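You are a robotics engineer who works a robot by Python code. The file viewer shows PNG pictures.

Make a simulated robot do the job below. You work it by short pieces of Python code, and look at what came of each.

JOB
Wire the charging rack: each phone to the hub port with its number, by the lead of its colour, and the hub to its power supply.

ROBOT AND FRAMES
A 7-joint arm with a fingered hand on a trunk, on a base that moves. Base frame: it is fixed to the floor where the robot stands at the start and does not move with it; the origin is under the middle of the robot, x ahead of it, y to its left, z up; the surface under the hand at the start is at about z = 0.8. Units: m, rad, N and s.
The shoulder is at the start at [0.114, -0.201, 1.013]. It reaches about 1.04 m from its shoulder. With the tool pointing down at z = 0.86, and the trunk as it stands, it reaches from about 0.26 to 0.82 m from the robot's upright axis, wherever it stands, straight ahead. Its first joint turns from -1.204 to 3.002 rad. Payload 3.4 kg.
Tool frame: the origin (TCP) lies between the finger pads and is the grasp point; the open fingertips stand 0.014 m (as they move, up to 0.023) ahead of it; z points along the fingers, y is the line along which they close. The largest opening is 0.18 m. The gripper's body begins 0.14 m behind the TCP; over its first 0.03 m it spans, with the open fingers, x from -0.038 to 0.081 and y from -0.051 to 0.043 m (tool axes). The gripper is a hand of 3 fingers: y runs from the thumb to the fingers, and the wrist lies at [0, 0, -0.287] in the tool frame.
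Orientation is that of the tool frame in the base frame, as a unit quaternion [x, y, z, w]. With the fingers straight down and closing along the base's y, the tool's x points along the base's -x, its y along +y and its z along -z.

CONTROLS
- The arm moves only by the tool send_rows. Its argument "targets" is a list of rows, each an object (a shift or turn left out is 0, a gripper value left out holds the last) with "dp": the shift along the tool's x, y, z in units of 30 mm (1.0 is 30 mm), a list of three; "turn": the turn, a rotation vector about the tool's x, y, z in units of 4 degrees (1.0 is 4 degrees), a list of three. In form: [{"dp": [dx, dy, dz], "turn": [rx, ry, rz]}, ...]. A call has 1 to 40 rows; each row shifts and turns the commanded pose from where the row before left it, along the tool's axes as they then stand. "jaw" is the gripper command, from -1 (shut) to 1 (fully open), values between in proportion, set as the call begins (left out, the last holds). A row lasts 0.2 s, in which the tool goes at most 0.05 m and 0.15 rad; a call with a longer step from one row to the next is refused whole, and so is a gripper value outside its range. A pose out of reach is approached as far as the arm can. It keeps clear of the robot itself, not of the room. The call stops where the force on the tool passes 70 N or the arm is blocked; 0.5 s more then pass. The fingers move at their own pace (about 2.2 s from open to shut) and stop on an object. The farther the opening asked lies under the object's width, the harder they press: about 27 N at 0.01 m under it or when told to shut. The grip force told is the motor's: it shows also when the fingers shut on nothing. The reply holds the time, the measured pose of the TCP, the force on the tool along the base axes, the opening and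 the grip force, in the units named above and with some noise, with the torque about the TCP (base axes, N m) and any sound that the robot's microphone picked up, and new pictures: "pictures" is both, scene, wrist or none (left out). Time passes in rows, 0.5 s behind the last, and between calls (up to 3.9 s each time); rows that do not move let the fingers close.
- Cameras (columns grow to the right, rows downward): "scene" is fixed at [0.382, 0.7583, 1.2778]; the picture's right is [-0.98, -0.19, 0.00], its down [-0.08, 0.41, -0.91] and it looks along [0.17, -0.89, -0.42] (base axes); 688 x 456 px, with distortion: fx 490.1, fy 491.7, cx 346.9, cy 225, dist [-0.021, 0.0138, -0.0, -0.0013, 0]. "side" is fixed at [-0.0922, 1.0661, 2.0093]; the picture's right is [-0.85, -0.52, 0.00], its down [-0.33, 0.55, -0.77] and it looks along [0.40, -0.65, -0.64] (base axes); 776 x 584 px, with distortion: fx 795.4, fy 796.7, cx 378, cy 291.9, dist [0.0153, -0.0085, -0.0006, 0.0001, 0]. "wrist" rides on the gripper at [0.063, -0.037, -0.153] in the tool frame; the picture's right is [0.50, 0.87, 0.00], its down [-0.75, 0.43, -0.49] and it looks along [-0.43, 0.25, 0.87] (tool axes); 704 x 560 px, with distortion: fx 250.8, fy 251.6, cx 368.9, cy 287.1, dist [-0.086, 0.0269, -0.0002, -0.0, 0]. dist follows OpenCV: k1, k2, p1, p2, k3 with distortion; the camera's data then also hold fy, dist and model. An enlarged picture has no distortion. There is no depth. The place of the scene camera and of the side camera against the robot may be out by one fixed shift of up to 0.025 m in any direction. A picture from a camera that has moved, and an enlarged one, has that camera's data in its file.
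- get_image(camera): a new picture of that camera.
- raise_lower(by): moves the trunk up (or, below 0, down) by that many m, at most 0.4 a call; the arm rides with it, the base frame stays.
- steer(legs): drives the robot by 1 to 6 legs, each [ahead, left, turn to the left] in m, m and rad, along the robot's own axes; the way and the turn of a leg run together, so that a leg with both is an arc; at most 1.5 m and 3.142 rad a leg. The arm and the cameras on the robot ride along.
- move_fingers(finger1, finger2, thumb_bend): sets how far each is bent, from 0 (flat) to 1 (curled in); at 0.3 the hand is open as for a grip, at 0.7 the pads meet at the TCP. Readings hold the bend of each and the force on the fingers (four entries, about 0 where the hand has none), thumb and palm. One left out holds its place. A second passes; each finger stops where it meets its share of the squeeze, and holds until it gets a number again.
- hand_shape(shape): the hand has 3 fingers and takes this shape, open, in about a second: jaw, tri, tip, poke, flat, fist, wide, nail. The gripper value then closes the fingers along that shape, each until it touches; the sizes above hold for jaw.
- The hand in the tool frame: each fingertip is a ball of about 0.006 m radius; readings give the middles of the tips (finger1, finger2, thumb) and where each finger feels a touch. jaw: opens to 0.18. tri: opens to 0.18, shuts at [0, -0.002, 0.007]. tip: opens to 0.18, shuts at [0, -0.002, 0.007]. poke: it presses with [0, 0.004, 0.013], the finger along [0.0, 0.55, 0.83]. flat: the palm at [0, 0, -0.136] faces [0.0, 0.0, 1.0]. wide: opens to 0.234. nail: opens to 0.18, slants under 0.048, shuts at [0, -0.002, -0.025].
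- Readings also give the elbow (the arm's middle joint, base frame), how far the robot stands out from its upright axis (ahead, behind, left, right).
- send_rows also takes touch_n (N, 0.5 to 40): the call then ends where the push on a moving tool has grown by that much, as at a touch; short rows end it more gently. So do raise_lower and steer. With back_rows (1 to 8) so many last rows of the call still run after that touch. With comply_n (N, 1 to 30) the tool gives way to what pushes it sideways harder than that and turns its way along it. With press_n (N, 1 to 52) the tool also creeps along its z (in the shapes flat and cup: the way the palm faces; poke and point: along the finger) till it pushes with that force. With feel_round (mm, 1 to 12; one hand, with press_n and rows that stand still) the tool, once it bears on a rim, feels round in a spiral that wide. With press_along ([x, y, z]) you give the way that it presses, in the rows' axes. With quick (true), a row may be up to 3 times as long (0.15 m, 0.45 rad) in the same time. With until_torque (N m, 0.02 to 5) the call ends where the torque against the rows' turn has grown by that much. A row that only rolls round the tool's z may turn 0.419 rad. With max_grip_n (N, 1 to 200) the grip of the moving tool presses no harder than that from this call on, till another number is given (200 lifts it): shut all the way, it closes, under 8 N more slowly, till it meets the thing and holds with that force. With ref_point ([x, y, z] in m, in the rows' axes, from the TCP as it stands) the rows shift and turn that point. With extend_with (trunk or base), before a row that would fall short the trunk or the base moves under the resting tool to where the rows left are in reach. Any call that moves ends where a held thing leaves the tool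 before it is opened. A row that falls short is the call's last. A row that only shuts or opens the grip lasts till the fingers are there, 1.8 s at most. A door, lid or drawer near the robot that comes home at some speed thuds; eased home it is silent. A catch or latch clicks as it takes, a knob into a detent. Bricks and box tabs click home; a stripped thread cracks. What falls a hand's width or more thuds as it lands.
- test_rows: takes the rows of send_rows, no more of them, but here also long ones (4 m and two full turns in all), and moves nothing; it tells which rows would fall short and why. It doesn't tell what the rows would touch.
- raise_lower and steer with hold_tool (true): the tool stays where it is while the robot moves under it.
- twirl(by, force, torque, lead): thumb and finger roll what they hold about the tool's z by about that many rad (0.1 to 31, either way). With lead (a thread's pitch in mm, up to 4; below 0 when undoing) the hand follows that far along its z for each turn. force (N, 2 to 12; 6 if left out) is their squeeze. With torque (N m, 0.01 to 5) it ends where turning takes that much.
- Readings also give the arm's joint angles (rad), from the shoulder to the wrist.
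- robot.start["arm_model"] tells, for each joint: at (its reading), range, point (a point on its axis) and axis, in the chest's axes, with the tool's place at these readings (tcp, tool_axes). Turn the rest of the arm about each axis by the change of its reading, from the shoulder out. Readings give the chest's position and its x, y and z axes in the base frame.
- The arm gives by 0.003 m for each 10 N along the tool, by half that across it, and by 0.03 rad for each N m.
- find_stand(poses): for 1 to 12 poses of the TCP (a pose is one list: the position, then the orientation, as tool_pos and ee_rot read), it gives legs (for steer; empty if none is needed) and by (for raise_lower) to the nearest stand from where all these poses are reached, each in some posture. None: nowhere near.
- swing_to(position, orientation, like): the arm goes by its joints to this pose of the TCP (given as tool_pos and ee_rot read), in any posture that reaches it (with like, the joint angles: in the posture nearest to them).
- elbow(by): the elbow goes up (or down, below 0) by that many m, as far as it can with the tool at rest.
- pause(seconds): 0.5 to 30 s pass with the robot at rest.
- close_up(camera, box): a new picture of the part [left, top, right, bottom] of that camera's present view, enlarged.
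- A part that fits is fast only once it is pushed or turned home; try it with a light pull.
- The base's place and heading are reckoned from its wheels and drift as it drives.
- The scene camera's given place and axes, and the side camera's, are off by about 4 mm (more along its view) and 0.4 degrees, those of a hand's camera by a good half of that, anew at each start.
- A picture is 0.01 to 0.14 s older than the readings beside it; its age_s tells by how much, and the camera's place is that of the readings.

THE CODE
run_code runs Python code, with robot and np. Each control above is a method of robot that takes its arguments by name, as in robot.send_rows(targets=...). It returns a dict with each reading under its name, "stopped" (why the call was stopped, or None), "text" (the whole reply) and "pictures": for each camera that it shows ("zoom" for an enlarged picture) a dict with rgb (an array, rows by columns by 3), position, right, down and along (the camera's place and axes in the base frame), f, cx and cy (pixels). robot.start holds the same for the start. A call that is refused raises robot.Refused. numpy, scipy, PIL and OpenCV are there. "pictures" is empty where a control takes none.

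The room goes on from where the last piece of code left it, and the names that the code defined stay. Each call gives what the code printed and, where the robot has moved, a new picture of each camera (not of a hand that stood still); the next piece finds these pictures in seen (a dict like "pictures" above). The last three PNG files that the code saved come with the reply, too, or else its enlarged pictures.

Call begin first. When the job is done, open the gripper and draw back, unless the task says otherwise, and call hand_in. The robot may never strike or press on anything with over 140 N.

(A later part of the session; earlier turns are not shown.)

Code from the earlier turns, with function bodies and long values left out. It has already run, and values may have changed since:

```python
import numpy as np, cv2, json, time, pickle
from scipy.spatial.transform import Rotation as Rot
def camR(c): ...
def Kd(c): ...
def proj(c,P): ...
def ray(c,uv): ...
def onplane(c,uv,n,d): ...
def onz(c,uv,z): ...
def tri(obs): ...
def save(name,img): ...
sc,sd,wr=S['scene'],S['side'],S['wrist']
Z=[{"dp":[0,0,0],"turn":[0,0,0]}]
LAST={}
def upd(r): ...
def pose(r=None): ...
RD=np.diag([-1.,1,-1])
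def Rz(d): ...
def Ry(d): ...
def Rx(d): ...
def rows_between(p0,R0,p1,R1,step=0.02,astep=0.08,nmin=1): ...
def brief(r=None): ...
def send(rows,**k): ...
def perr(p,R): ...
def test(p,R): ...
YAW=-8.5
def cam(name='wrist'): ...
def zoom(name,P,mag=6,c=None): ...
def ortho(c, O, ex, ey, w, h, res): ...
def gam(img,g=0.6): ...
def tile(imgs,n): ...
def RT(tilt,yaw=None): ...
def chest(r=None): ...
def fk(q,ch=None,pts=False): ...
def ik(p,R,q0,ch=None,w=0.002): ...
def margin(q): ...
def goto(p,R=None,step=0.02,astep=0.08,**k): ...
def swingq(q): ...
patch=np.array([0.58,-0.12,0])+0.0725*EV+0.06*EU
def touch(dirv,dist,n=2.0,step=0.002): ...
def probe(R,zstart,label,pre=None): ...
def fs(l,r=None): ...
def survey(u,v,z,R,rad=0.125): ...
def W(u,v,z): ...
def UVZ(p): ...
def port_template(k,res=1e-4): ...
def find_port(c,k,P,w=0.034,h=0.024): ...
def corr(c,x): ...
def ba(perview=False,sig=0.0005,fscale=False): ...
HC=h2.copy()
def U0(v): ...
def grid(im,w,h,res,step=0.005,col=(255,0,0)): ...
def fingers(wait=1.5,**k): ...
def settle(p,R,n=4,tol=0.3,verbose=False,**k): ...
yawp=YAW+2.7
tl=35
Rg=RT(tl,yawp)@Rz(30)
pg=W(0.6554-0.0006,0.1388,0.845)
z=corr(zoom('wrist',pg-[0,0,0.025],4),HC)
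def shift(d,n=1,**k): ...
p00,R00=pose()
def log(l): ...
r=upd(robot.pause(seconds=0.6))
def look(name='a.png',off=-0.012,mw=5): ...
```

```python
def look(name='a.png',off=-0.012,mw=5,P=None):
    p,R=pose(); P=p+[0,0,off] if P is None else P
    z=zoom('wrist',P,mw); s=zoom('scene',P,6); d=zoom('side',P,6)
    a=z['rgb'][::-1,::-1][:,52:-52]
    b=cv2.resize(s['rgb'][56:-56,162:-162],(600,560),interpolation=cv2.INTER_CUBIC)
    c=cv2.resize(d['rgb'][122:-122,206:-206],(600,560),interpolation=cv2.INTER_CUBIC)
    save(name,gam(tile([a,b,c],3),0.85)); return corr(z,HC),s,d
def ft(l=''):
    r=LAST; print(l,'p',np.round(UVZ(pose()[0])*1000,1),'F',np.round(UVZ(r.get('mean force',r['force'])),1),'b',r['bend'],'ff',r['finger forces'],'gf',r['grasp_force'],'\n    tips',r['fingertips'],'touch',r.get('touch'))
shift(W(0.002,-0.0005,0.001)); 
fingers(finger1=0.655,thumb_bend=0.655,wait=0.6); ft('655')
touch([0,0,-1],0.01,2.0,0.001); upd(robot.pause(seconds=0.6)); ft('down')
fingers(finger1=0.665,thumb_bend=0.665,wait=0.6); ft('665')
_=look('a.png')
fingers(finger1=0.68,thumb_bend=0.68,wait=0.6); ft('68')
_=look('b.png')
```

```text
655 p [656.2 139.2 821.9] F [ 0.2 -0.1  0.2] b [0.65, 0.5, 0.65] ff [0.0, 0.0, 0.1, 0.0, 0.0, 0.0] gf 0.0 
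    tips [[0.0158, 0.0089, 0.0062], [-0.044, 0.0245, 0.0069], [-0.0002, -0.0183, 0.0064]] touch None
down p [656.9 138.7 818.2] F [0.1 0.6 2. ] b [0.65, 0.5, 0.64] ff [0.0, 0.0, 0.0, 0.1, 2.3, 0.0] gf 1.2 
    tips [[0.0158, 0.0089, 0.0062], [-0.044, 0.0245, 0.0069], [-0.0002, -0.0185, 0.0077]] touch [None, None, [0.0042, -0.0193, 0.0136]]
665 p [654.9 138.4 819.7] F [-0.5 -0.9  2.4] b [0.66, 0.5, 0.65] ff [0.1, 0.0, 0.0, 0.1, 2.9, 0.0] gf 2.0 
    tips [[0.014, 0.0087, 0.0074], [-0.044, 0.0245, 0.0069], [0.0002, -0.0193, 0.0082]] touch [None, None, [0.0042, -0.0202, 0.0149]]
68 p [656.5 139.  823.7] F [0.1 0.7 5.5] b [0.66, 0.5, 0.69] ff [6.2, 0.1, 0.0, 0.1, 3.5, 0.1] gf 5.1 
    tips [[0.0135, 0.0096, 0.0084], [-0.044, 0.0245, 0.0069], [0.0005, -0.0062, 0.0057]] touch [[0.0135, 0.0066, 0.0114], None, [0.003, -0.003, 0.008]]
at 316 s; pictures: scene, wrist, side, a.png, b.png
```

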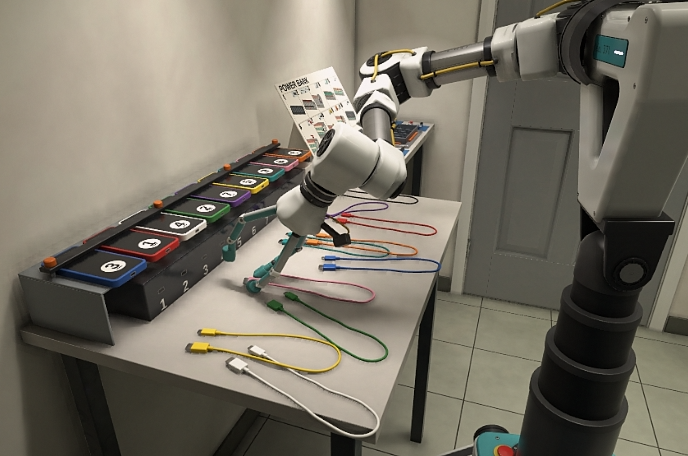

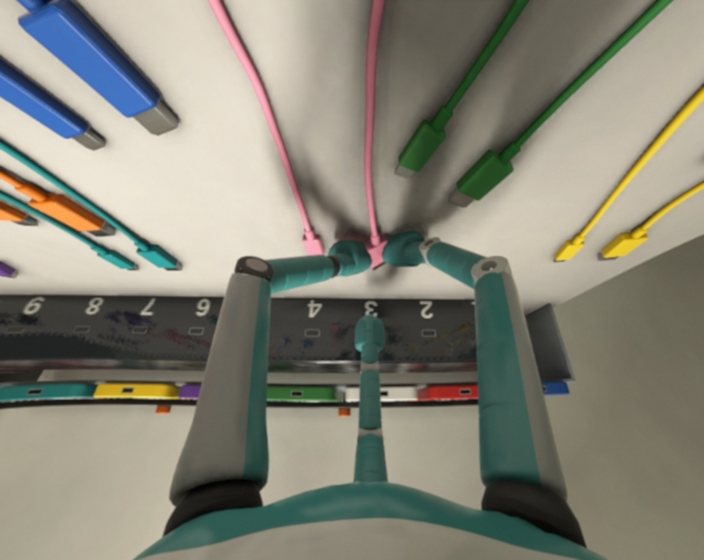

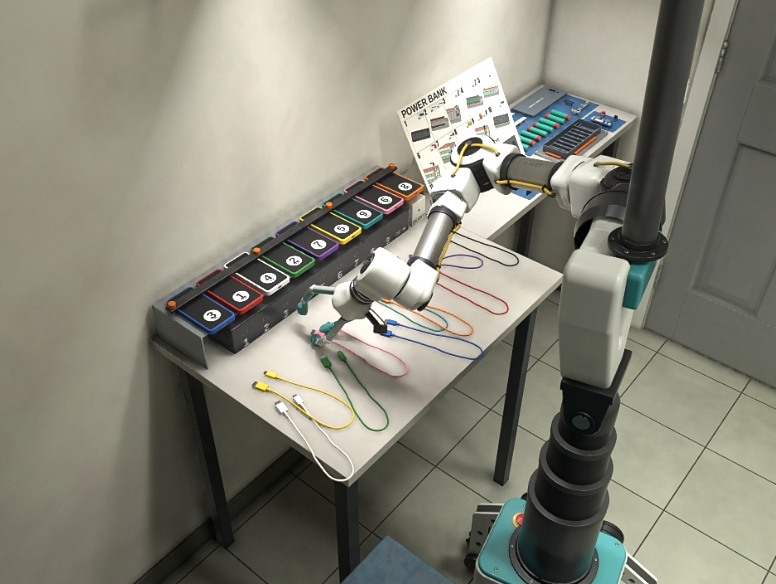

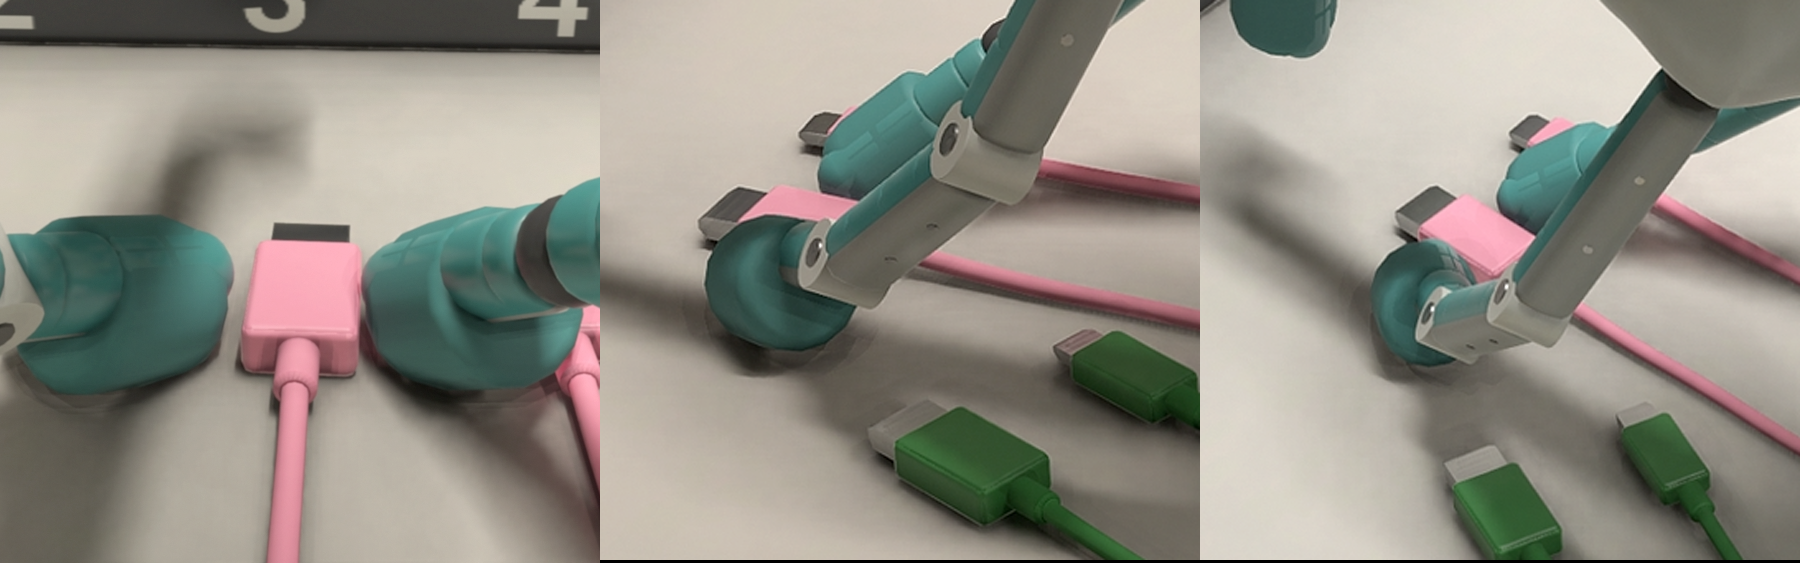

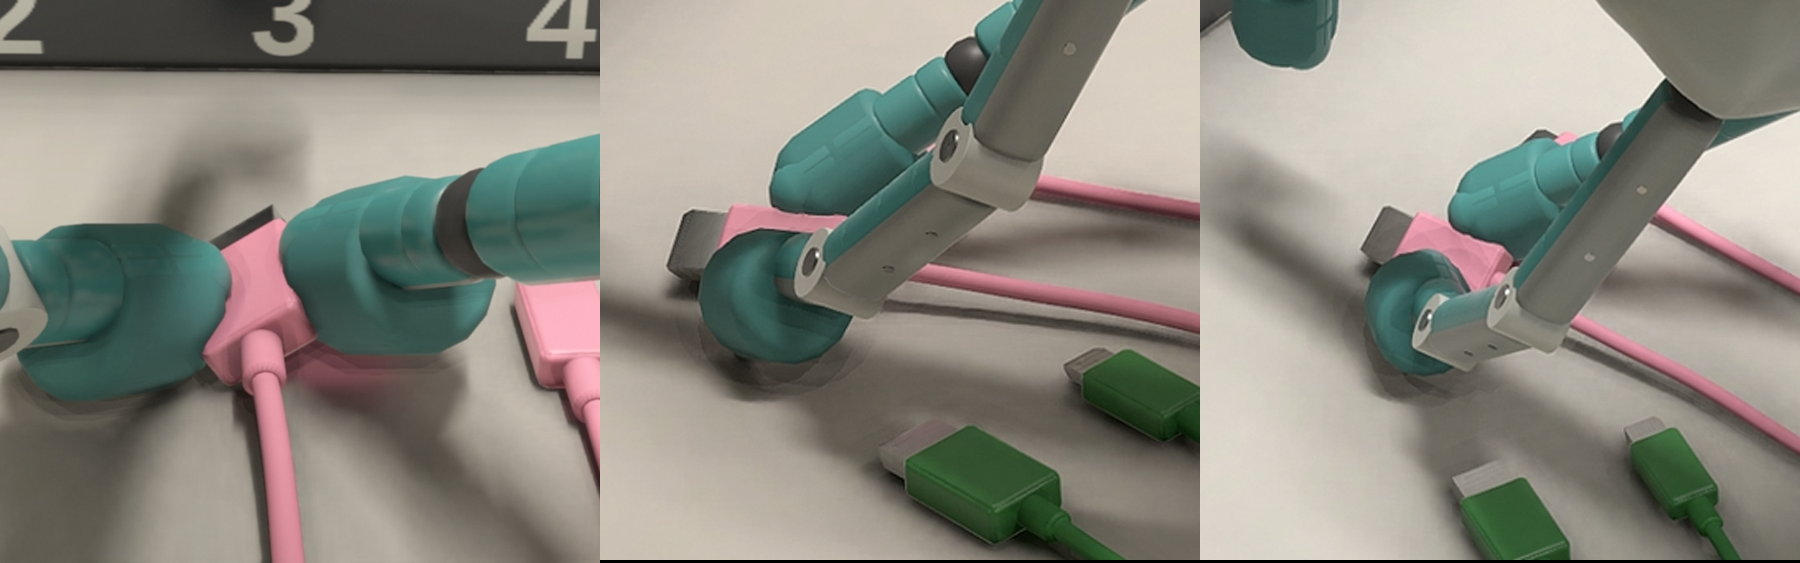

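```python
fingers(finger1=0.63,thumb_bend=0.63,wait=0.8); ft('open')
shift([0,0,0.05],5); upd(robot.pause(seconds=0.5))
_=look('a.png',P=W(0.655,0.135,0.805))
goto(W(0.62,0.15,1.0),RT(10)@Rz(30))
pH=np.array([0.52,0.17,1.14]); d=pH-sc['position']; d/=np.linalg.norm(d)
zt=np.array([0,0,-1.]); zt=zt-d*(zt@d); zt/=np.linalg.norm(zt)
def Rview(az): return np.c_[d,np.cross(zt,d),zt]@Rz(-az)
for az in (240,180,270,300): print(az,test(pH,Rview(az)).split('\n')[0])
```

```text
open p [655.5 138.9 819.2] F [0.1 0.  1.2] b [0.65, 0.5, 0.63] ff [2.1, 0.0, 0.0, 0.0, 0.0, 0.0] gf 0.8 
    tips [[0.0137, 0.0084, 0.0092], [-0.044, 0.0245, 0.0069], [0.0005, -0.0189, 0.0057]] touch [[0.0149, 0.0052, 0.0174], None, None]
240 every row is in reach
180 every row is in reach
270 every row is in reach
300 every row is in reach
at 322 s; pictures: scene, wrist, side, a.png
```

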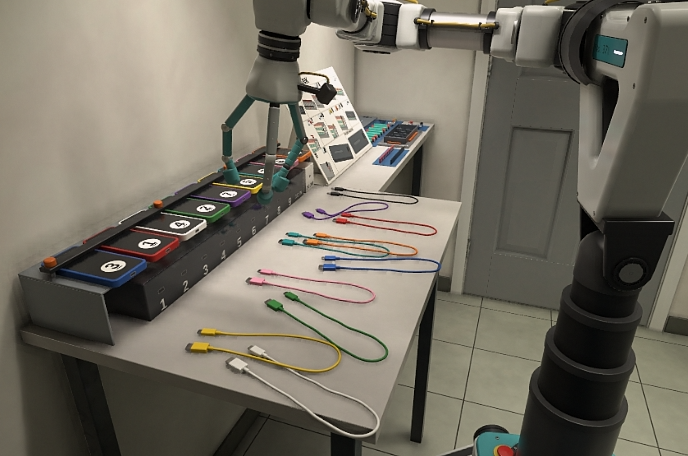

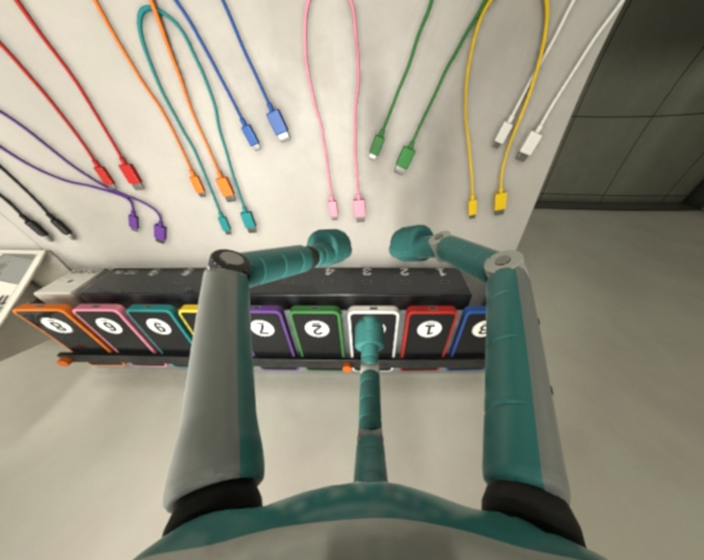

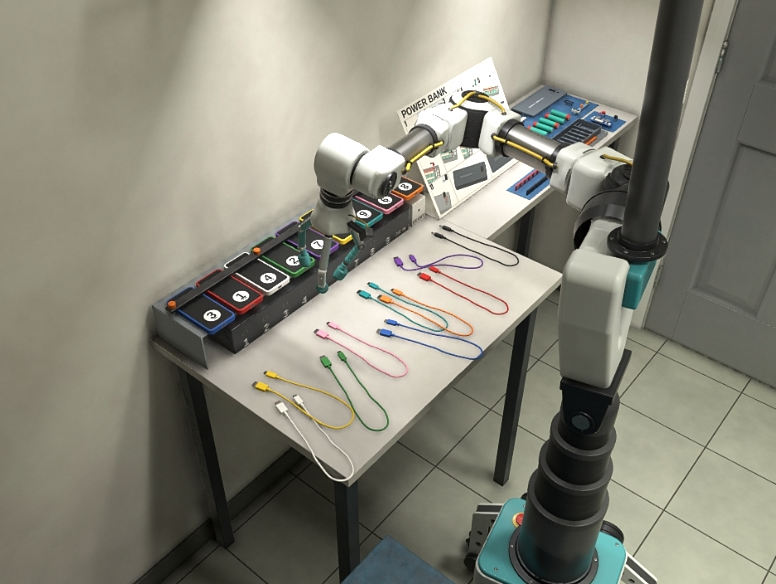

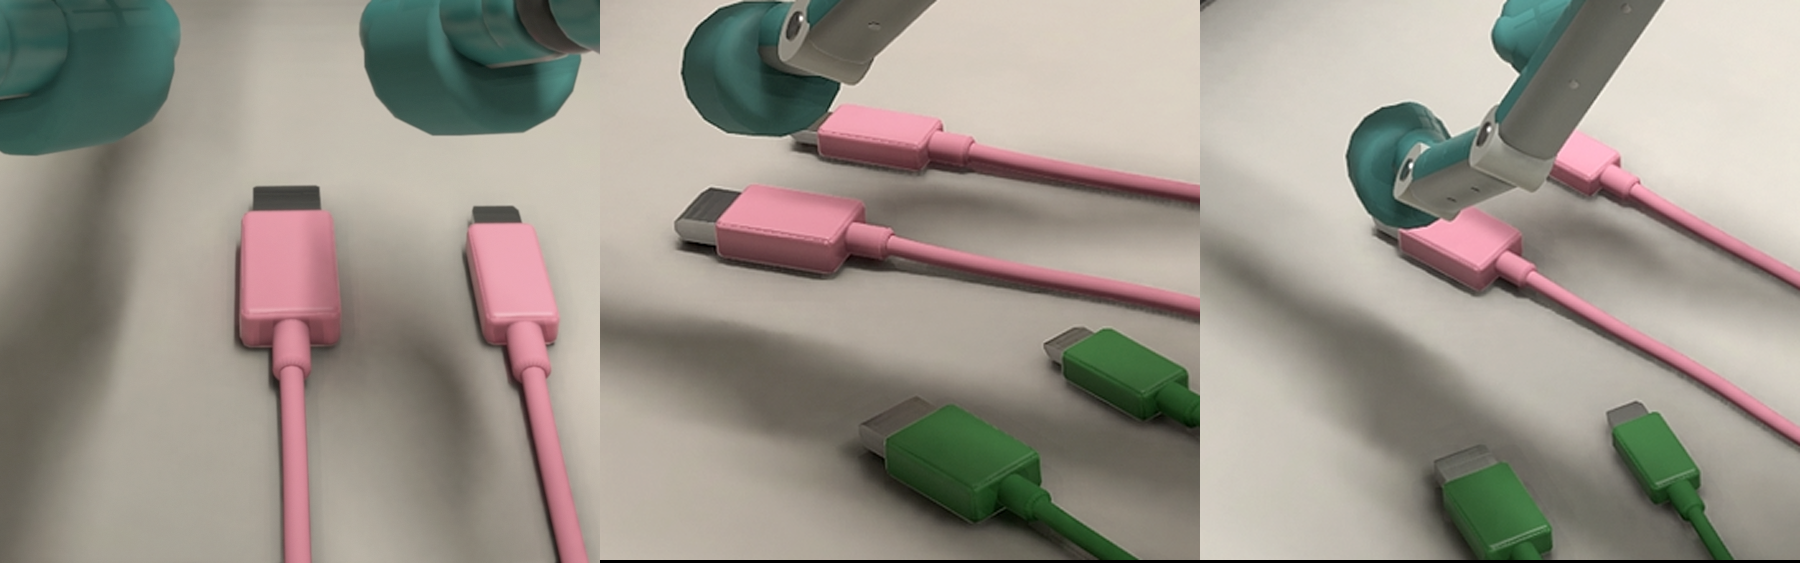

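```python
Bv=np.c_[-d,np.cross(-zt,-d),-zt]
def silh(tilts,label):
    ims=[]
    for th in tilts:
        R=Bv@Ry(-th)@RD@Rz(30)
        goto(pH,R); upd(robot.pause(seconds=0.6))
        p,Rm=pose(); tips=np.array(LAST['fingertips']); P=p+Rm@((tips[0]+tips[2])/2)
        z=zoom('scene',P,6)
        im=ortho(z,P,np.cross(d,-zt),-zt,0.09,0.06,0.00015)
        im=grid(gam(im,0.7),0.09,0.06,0.00015); cv2.putText(im,f'{label} {th}',(250,60),0,0.8,(255,255,0),2); ims.append(im)
    print(LAST['joint angles'],LAST['fingertips'])
    return ims
fingers(finger1=0.66,thumb_bend=0.66,finger2=0.1,wait=2.5)
ims=silh([-20,0,20,40,55],'jaw')
save('a.png',tile(ims,3))
upd(robot.hand_shape(shape='nail')); send(Z*3,jaw=-0.8); fingers(finger2=0.1,wait=2.5)
ims=silh([40,25,10,0,-15],'nail')
save('b.png',tile(ims,3))
```

```text
[1.363, 0.766, -1.082, 2.157, 2.079, -0.841, -1.553] [[0.0144, 0.0084, 0.0066], [-0.1082, 0.0632, -0.0063], [0.0006, -0.0164, 0.0066]]
[2.026, 0.14, -1.429, 1.768, 2.002, -1.712, -1.108] [[0.0147, 0.0082, -0.0245], [-0.1078, 0.0631, -0.0053], [-0.0001, -0.0152, -0.0255]]
at 359 s; pictures: scene, wrist, side, a.png, b.png
```

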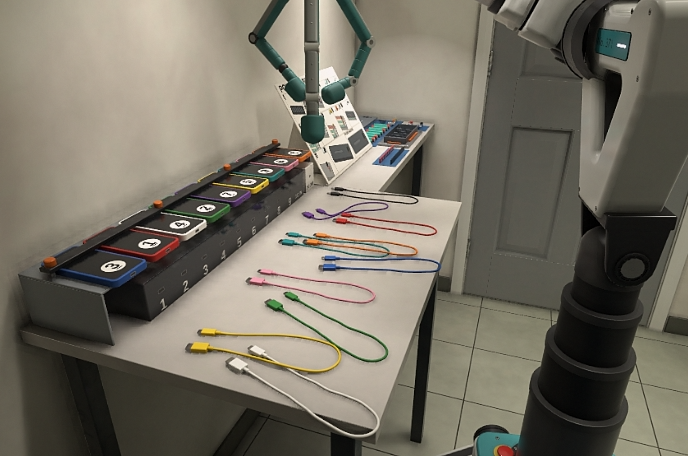

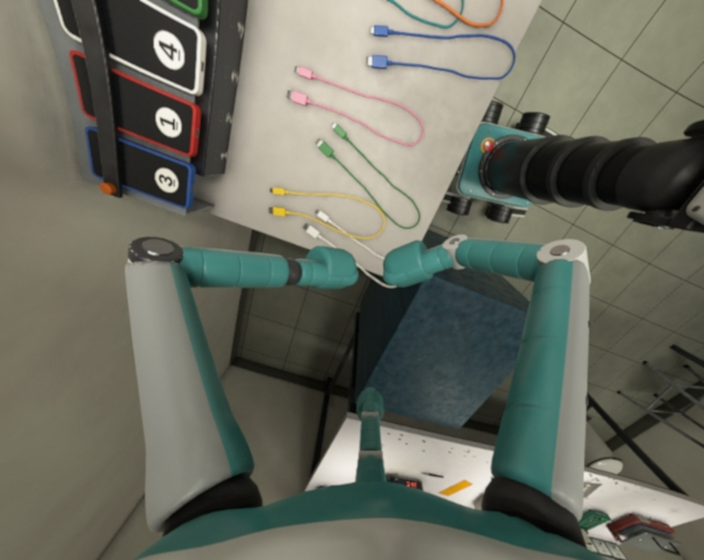

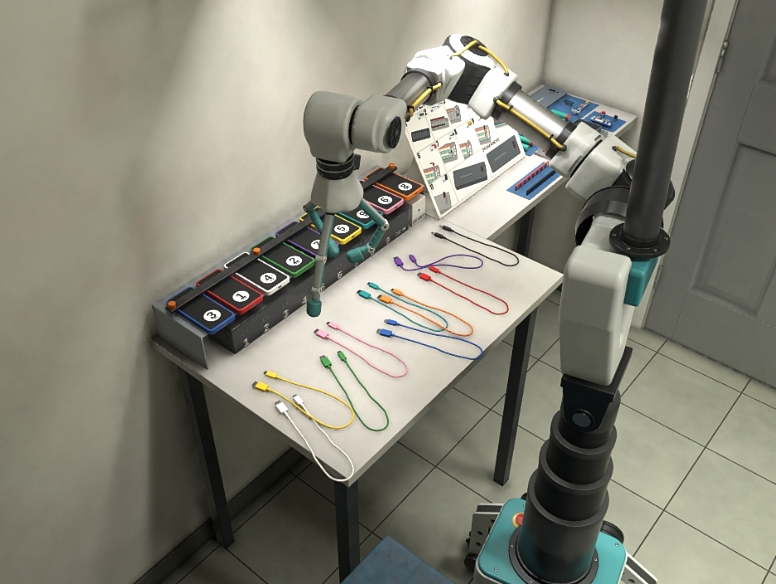

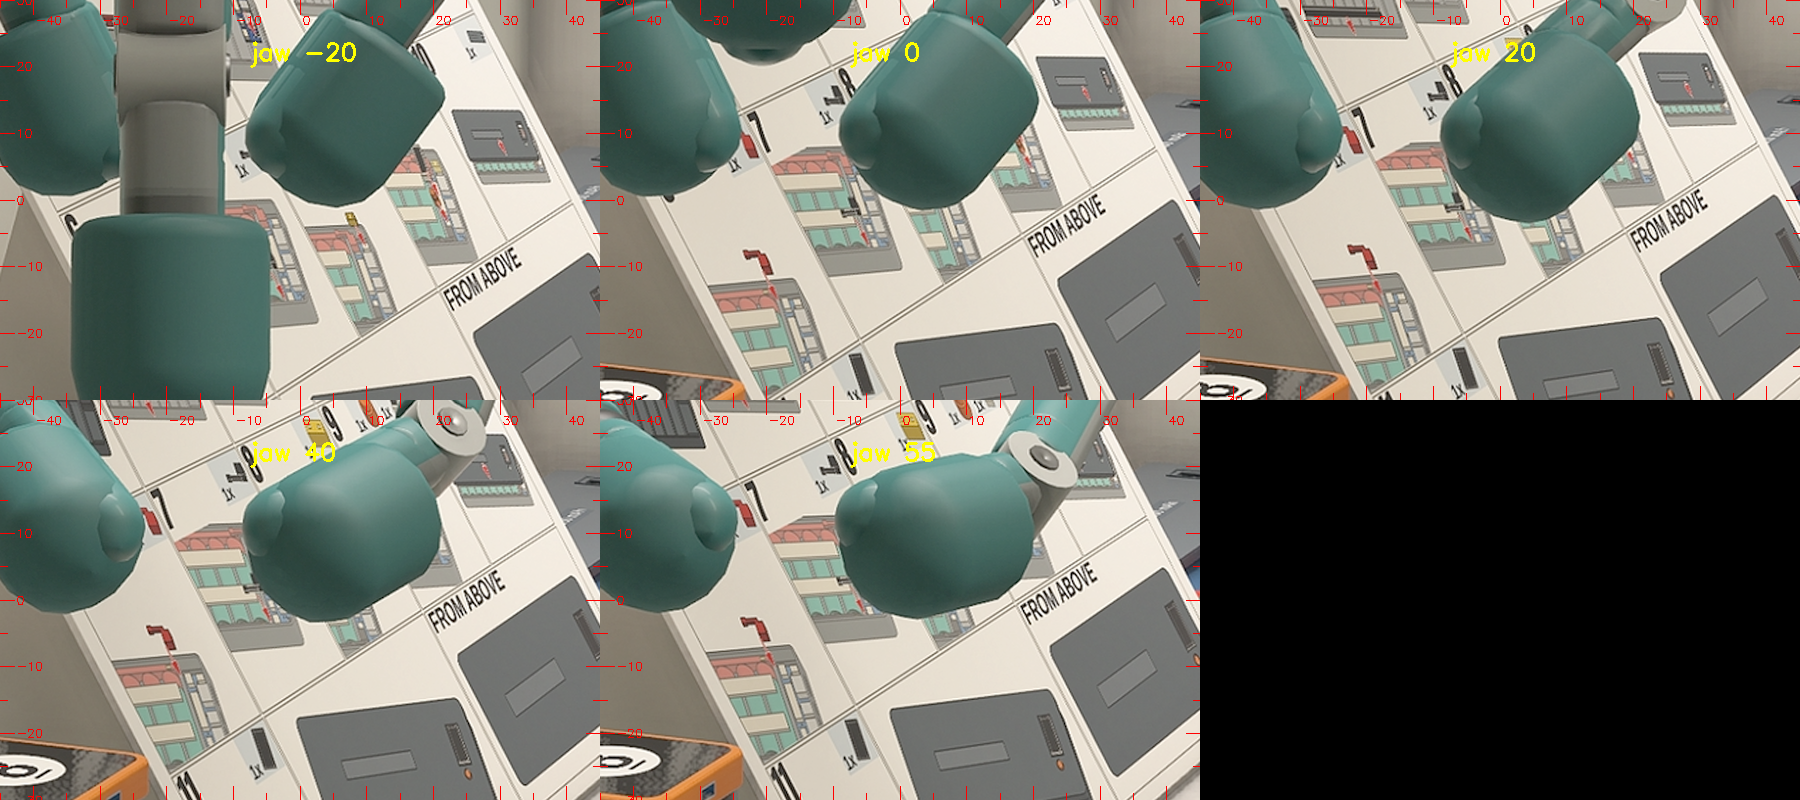

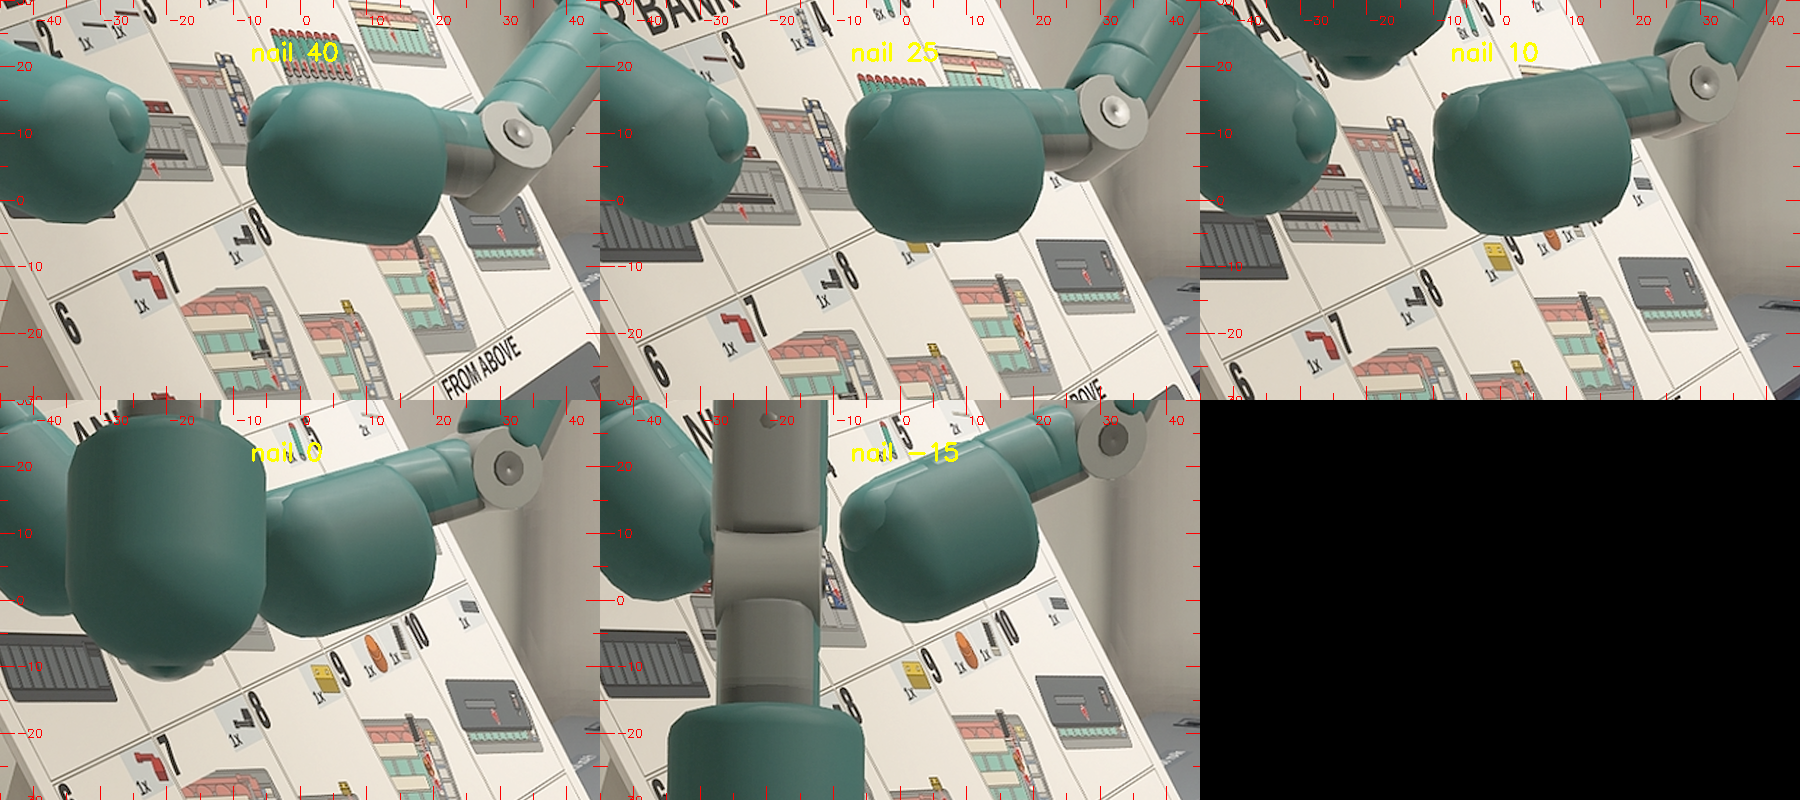

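```python
upd(robot.hand_shape(shape='poke')); upd(robot.pause(seconds=1.5))
goto(W(0.6,0.1,1.05),RT(0)@Rz(-90)); print(brief(),LAST['joint angles'],LAST['fingertips'])
PD=[]
def probe1(R,fi,label,n=6,spot=None,F=2.5):
    spot=patch if spot is None else spot
    tip=np.array(LAST['fingertips'][fi])
    p0,R0=pose()
    goto(spot+[0,0,0.85]-R@tip,R,step=0.01); goto(spot+[0,0,0.815]-R@tip,R,step=0.01)
    r=touch([0,0,-1],0.02,F,0.001)
    if (r.get('touch') or [None]*3)[fi] is None: shift([0,0,-0.001])
    T=[]
    for i in range(n):
        r=upd(robot.pause(seconds=0.5)); t=(r.get('touch') or [None]*3)
        if t[fi] is not None: T.append(t[fi])
    p,Rm=pose()
    T=np.array(T).reshape(-1,3); tm=T.mean(0) if len(T) else np.full(3,np.nan)
    nd=Rm.T@[0,0,-1.]
    PD.append((label,nd,tm,p[2]-0.8,np.array(r['fingertips'][fi])))
    print(label,'n',np.round(nd,2),'touch',np.round(tm*1000,1),len(T),'tip',np.array(r['fingertips'][fi])*1000,'h',round((p[2]-0.8)*1000,1),'n.t',round(nd@tm*1000,1),r['finger forces'])
    shift([0,0,0.035],3)
# thumb toward the rack, pointing back inward
for th in (0,15,30,45):
    probe1(RT(th)@Rz(-90),2,f'poke t{th}')
```

```text
t=364.8 p=[0.6089, 0.012, 1.0521] F=[0.8, 0.2, 0.1] w=0.0 gf=0.0 stop=None [1.873, 0.525, -1.504, 1.922, 1.838, -1.679, -1.515] [[0.0138, 0.0081, -0.0461], [-0.0139, 0.0081, -0.0469], [-0.0001, 0.0011, 0.0073]]
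poke t0 n [ 0.01 -0.    1.  ] touch [ 2.1 -1.  14.5] 6 tip [0.  0.2 7.8] h 14.9 n.t 14.5 [0.0, 0.0, 0.1, 0.0, 2.2, 0.0]
poke t15 n [-0.    0.26  0.97] touch [-1.2 -1.2 14.5] 6 tip [ 0.  -0.3  6.8] h 13.3 n.t 13.7 [0.0, 0.1, 0.0, 0.0, 1.1, 0.0]
poke t30 n [-0.    0.49  0.87] touch [-1.2  1.1 13.5] 4 tip [-0.6  0.6  7.1] h 11.7 n.t 12.3 [0.0, 0.0, 0.0, 0.0, 0.2, 0.1]
poke t45 n [0.01 0.7  0.71] touch [-0.   3.1 10.8] 6 tip [ 0.  -0.1  8.3] h 9.6 n.t 9.8 [0.1, 0.0, 0.0, 0.1, 3.0, 0.0]
at 409 s; pictures: scene, wrist, side
```

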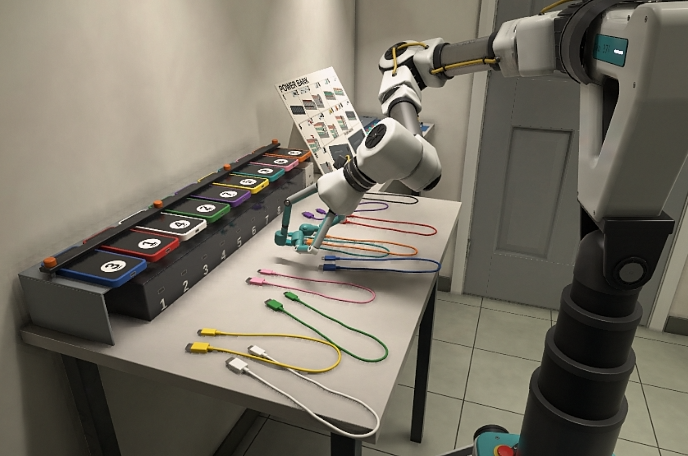

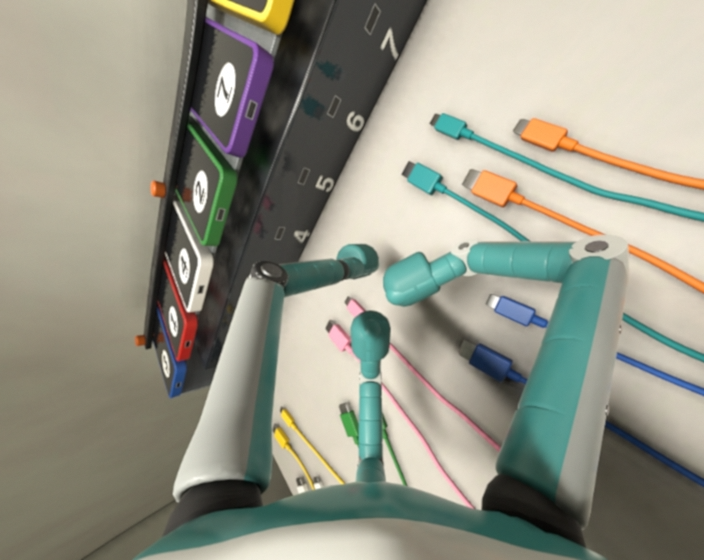

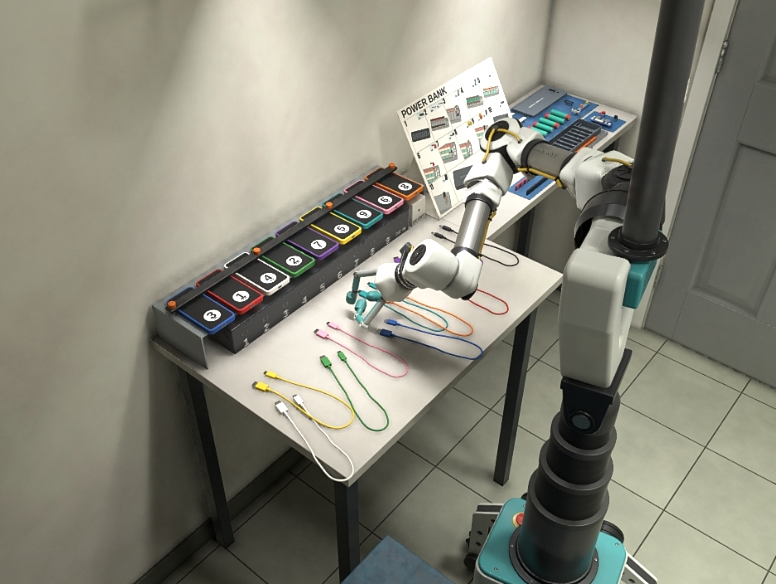

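```python
probe1(RT(54)@Rz(-90),2,'poke t54')
goto(W(0.56,0.04,0.93),RT(0)@Rz(-90))
for b,th in ((0.0,4),(0.15,0),(0.3,0),(0.4,0)):
    fingers(thumb_bend=b,wait=2.5)
    probe1(RT(th)@Rz(-90),2,f'b{b} t{th}')
    print(LAST['joint angles'])
```

```text
poke t54 n [0.   0.81 0.59] touch [ 0.1  3.9 10.4] 6 tip [-0.1  0.   7.4] h 9.5 n.t 9.2 [0.0, 0.0, 0.0, 0.0, 2.6, 0.0]
b0.0 t4 n [-0.    0.08  1.  ] touch [   0.4 -137.4  -10.1] 5 tip [  -0.7 -136.9  -14.9] h -21.5 n.t -21.0 [0.0, 0.0, 0.1, 0.0, 2.1, 0.0]
[1.449, 0.721, -1.768, 2.335, 1.183, -1.466, -1.278]
b0.15 t0 n [-0.    0.01  1.  ] touch [   0.  -118.1    4.3] 6 tip [  -0.6 -118.1   -0.9] h 2.9 n.t 3.1 [0.0, 0.0, 0.0, 0.0, 1.5, 0.1]
[1.489, 0.719, -1.703, 2.257, 1.342, -1.471, -1.375]
b0.3 t0 n [0. 0. 1.] touch [ -0.1 -96.   12. ] 6 tip [ -0.2 -95.8   7.1] h 11.2 n.t 12.0 [0.0, 0.1, 0.0, 0.0, 0.7, 0.1]
[1.496, 0.717, -1.669, 2.203, 1.381, -1.487, -1.435]
b0.4 t0 n [-0.  0.  1.] touch [ -0.3 -76.7  12.9] 5 tip [ -0.1 -73.7   6.5] h 12.8 n.t 12.8 [0.0, 0.1, 0.0, 0.1, 1.4, 0.0]
[1.491, 0.716, -1.644, 2.142, 1.395, -1.494, -1.499]
at 479 s; pictures: scene, wrist, side
```

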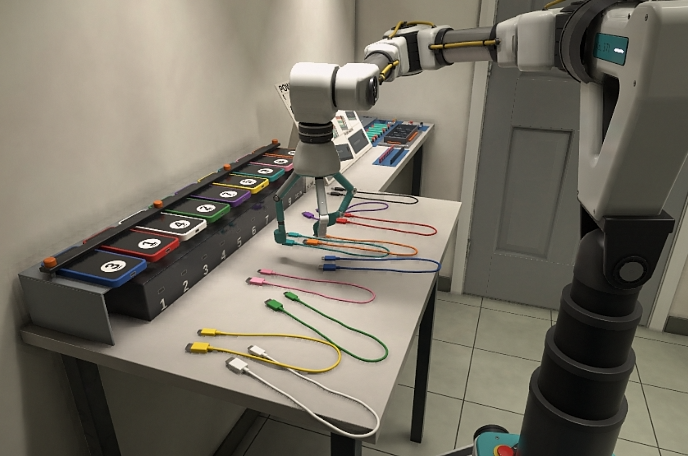

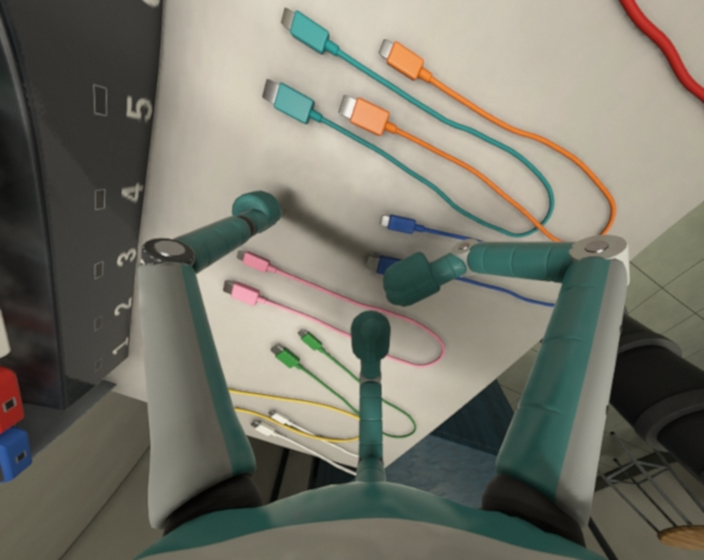

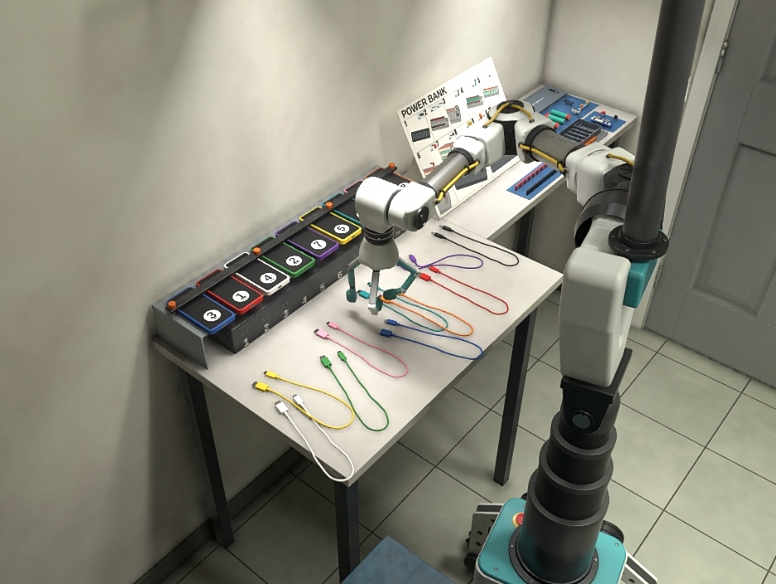

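```python
goto(W(0.62,0.06,0.92),RT(0)@Rz(-30)); goto(W(0.62,0.06,0.92),RT(0)@Rz(30))
upd(robot.hand_shape(shape='nail')); send(Z*3,jaw=-0.8); upd(robot.pause(seconds=1))
TT=[]
for i in range(6):
    send(Z,jaw=-0.8); TT.append(LAST['fingertips'])
print(np.mean(TT,0)*1000, np.std(TT,0)*1000)
def probe3(R,label,F=4,n=6):
    tips=np.array(LAST['fingertips']); c=tips.mean(0); low=min((R@t)[2] for t in tips)
    goto(patch+[0,0,0.85]-R@c,R,step=0.01); pp=patch-R@c; pp[2]=0.816-low; goto(pp,R,step=0.01)
    touch([0,0,-1],0.02,F,0.001)
    T=[[],[],[]]
    for i in range(n):
        r=upd(robot.pause(seconds=0.5)); t=(r.get('touch') or [None]*3)
        for j in range(3):
            if t[j] is not None: T[j].append(t[j])
    p,Rm=pose(); tips=np.array(r['fingertips'])
    print(label,'h',round((p[2]-0.8)*1000,1),'tip heights',np.round(((p+tips@Rm.T)[:,2]-0.8)*1000,1),r['finger forces'])
    for j,az in enumerate((30,150,270)):
        if T[j]:
            B=Rz(az).T; print('   f',j,'touch r,t,z',np.round(B@np.mean(T[j],0)*1000,1),'tip',np.round(B@tips[j]*1000,1),len(T[j]))
    shift([0,0,0.035],3)
for th in (0,10,20,-10,-25):
    probe3(RT(th)@Rz(30),f'nail t{th}',F=6 if th==0 else 4)
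```

```text
[[ 11.9   7.7 -25. ]
 [-13.    7.9 -25.1]
 [ -0.3 -15.1 -24.4]] [[0. 0. 0.]
 [0. 0. 0.]
 [0. 0. 0.]]
nail t0 h -17.0 tip heights [8.  8.2 8.4] [0.0, 0.0, 0.0, 0.0, 2.6, 0.0]
   f 2 touch r,t,z [ 14.3   1.4 -17.3] tip [ 14.9   0.  -25.5] 6
nail t10 h -16.6 tip heights [ 6.8 10.8  6.8] [0.0, 0.0, 0.0, 0.0, 2.0, 0.1]
   f 2 touch r,t,z [ 14.8   4.  -17.4] tip [ 14.9   0.1 -25. ] 6
nail t20 h -12.8 tip heights [ 7.6 16.   7.9] [0.3, 0.2, 0.1, 0.1, 1.3, 0.0]
   f 0 touch r,t,z [ 24.2  -3.8 -19. ] tip [ 16.   -0.3 -24.8] 5
   f 2 touch r,t,z [ 14.6   4.  -17.5] tip [ 15.7   0.8 -25.2] 6
nail t-10 h -15.1 tip heights [10.7  6.5 11.3] [0.0, 2.9, 0.0, 0.1, 0.0, 0.0]
   f 1 touch r,t,z [ 24.1  -0.1 -19.4] tip [ 16.3   0.  -24.7] 6
nail t-25 h -1.3 tip heights [24.6 14.5 25. ] [0.1, 2.2, 0.1, 0.0, 0.0, 0.0]
   f 1 touch r,t,z [ 55.6  -0.2 -29.2] tip [ 15.6  -0.1 -24.6] 6
at 542 s; pictures: scene, wrist, side
```

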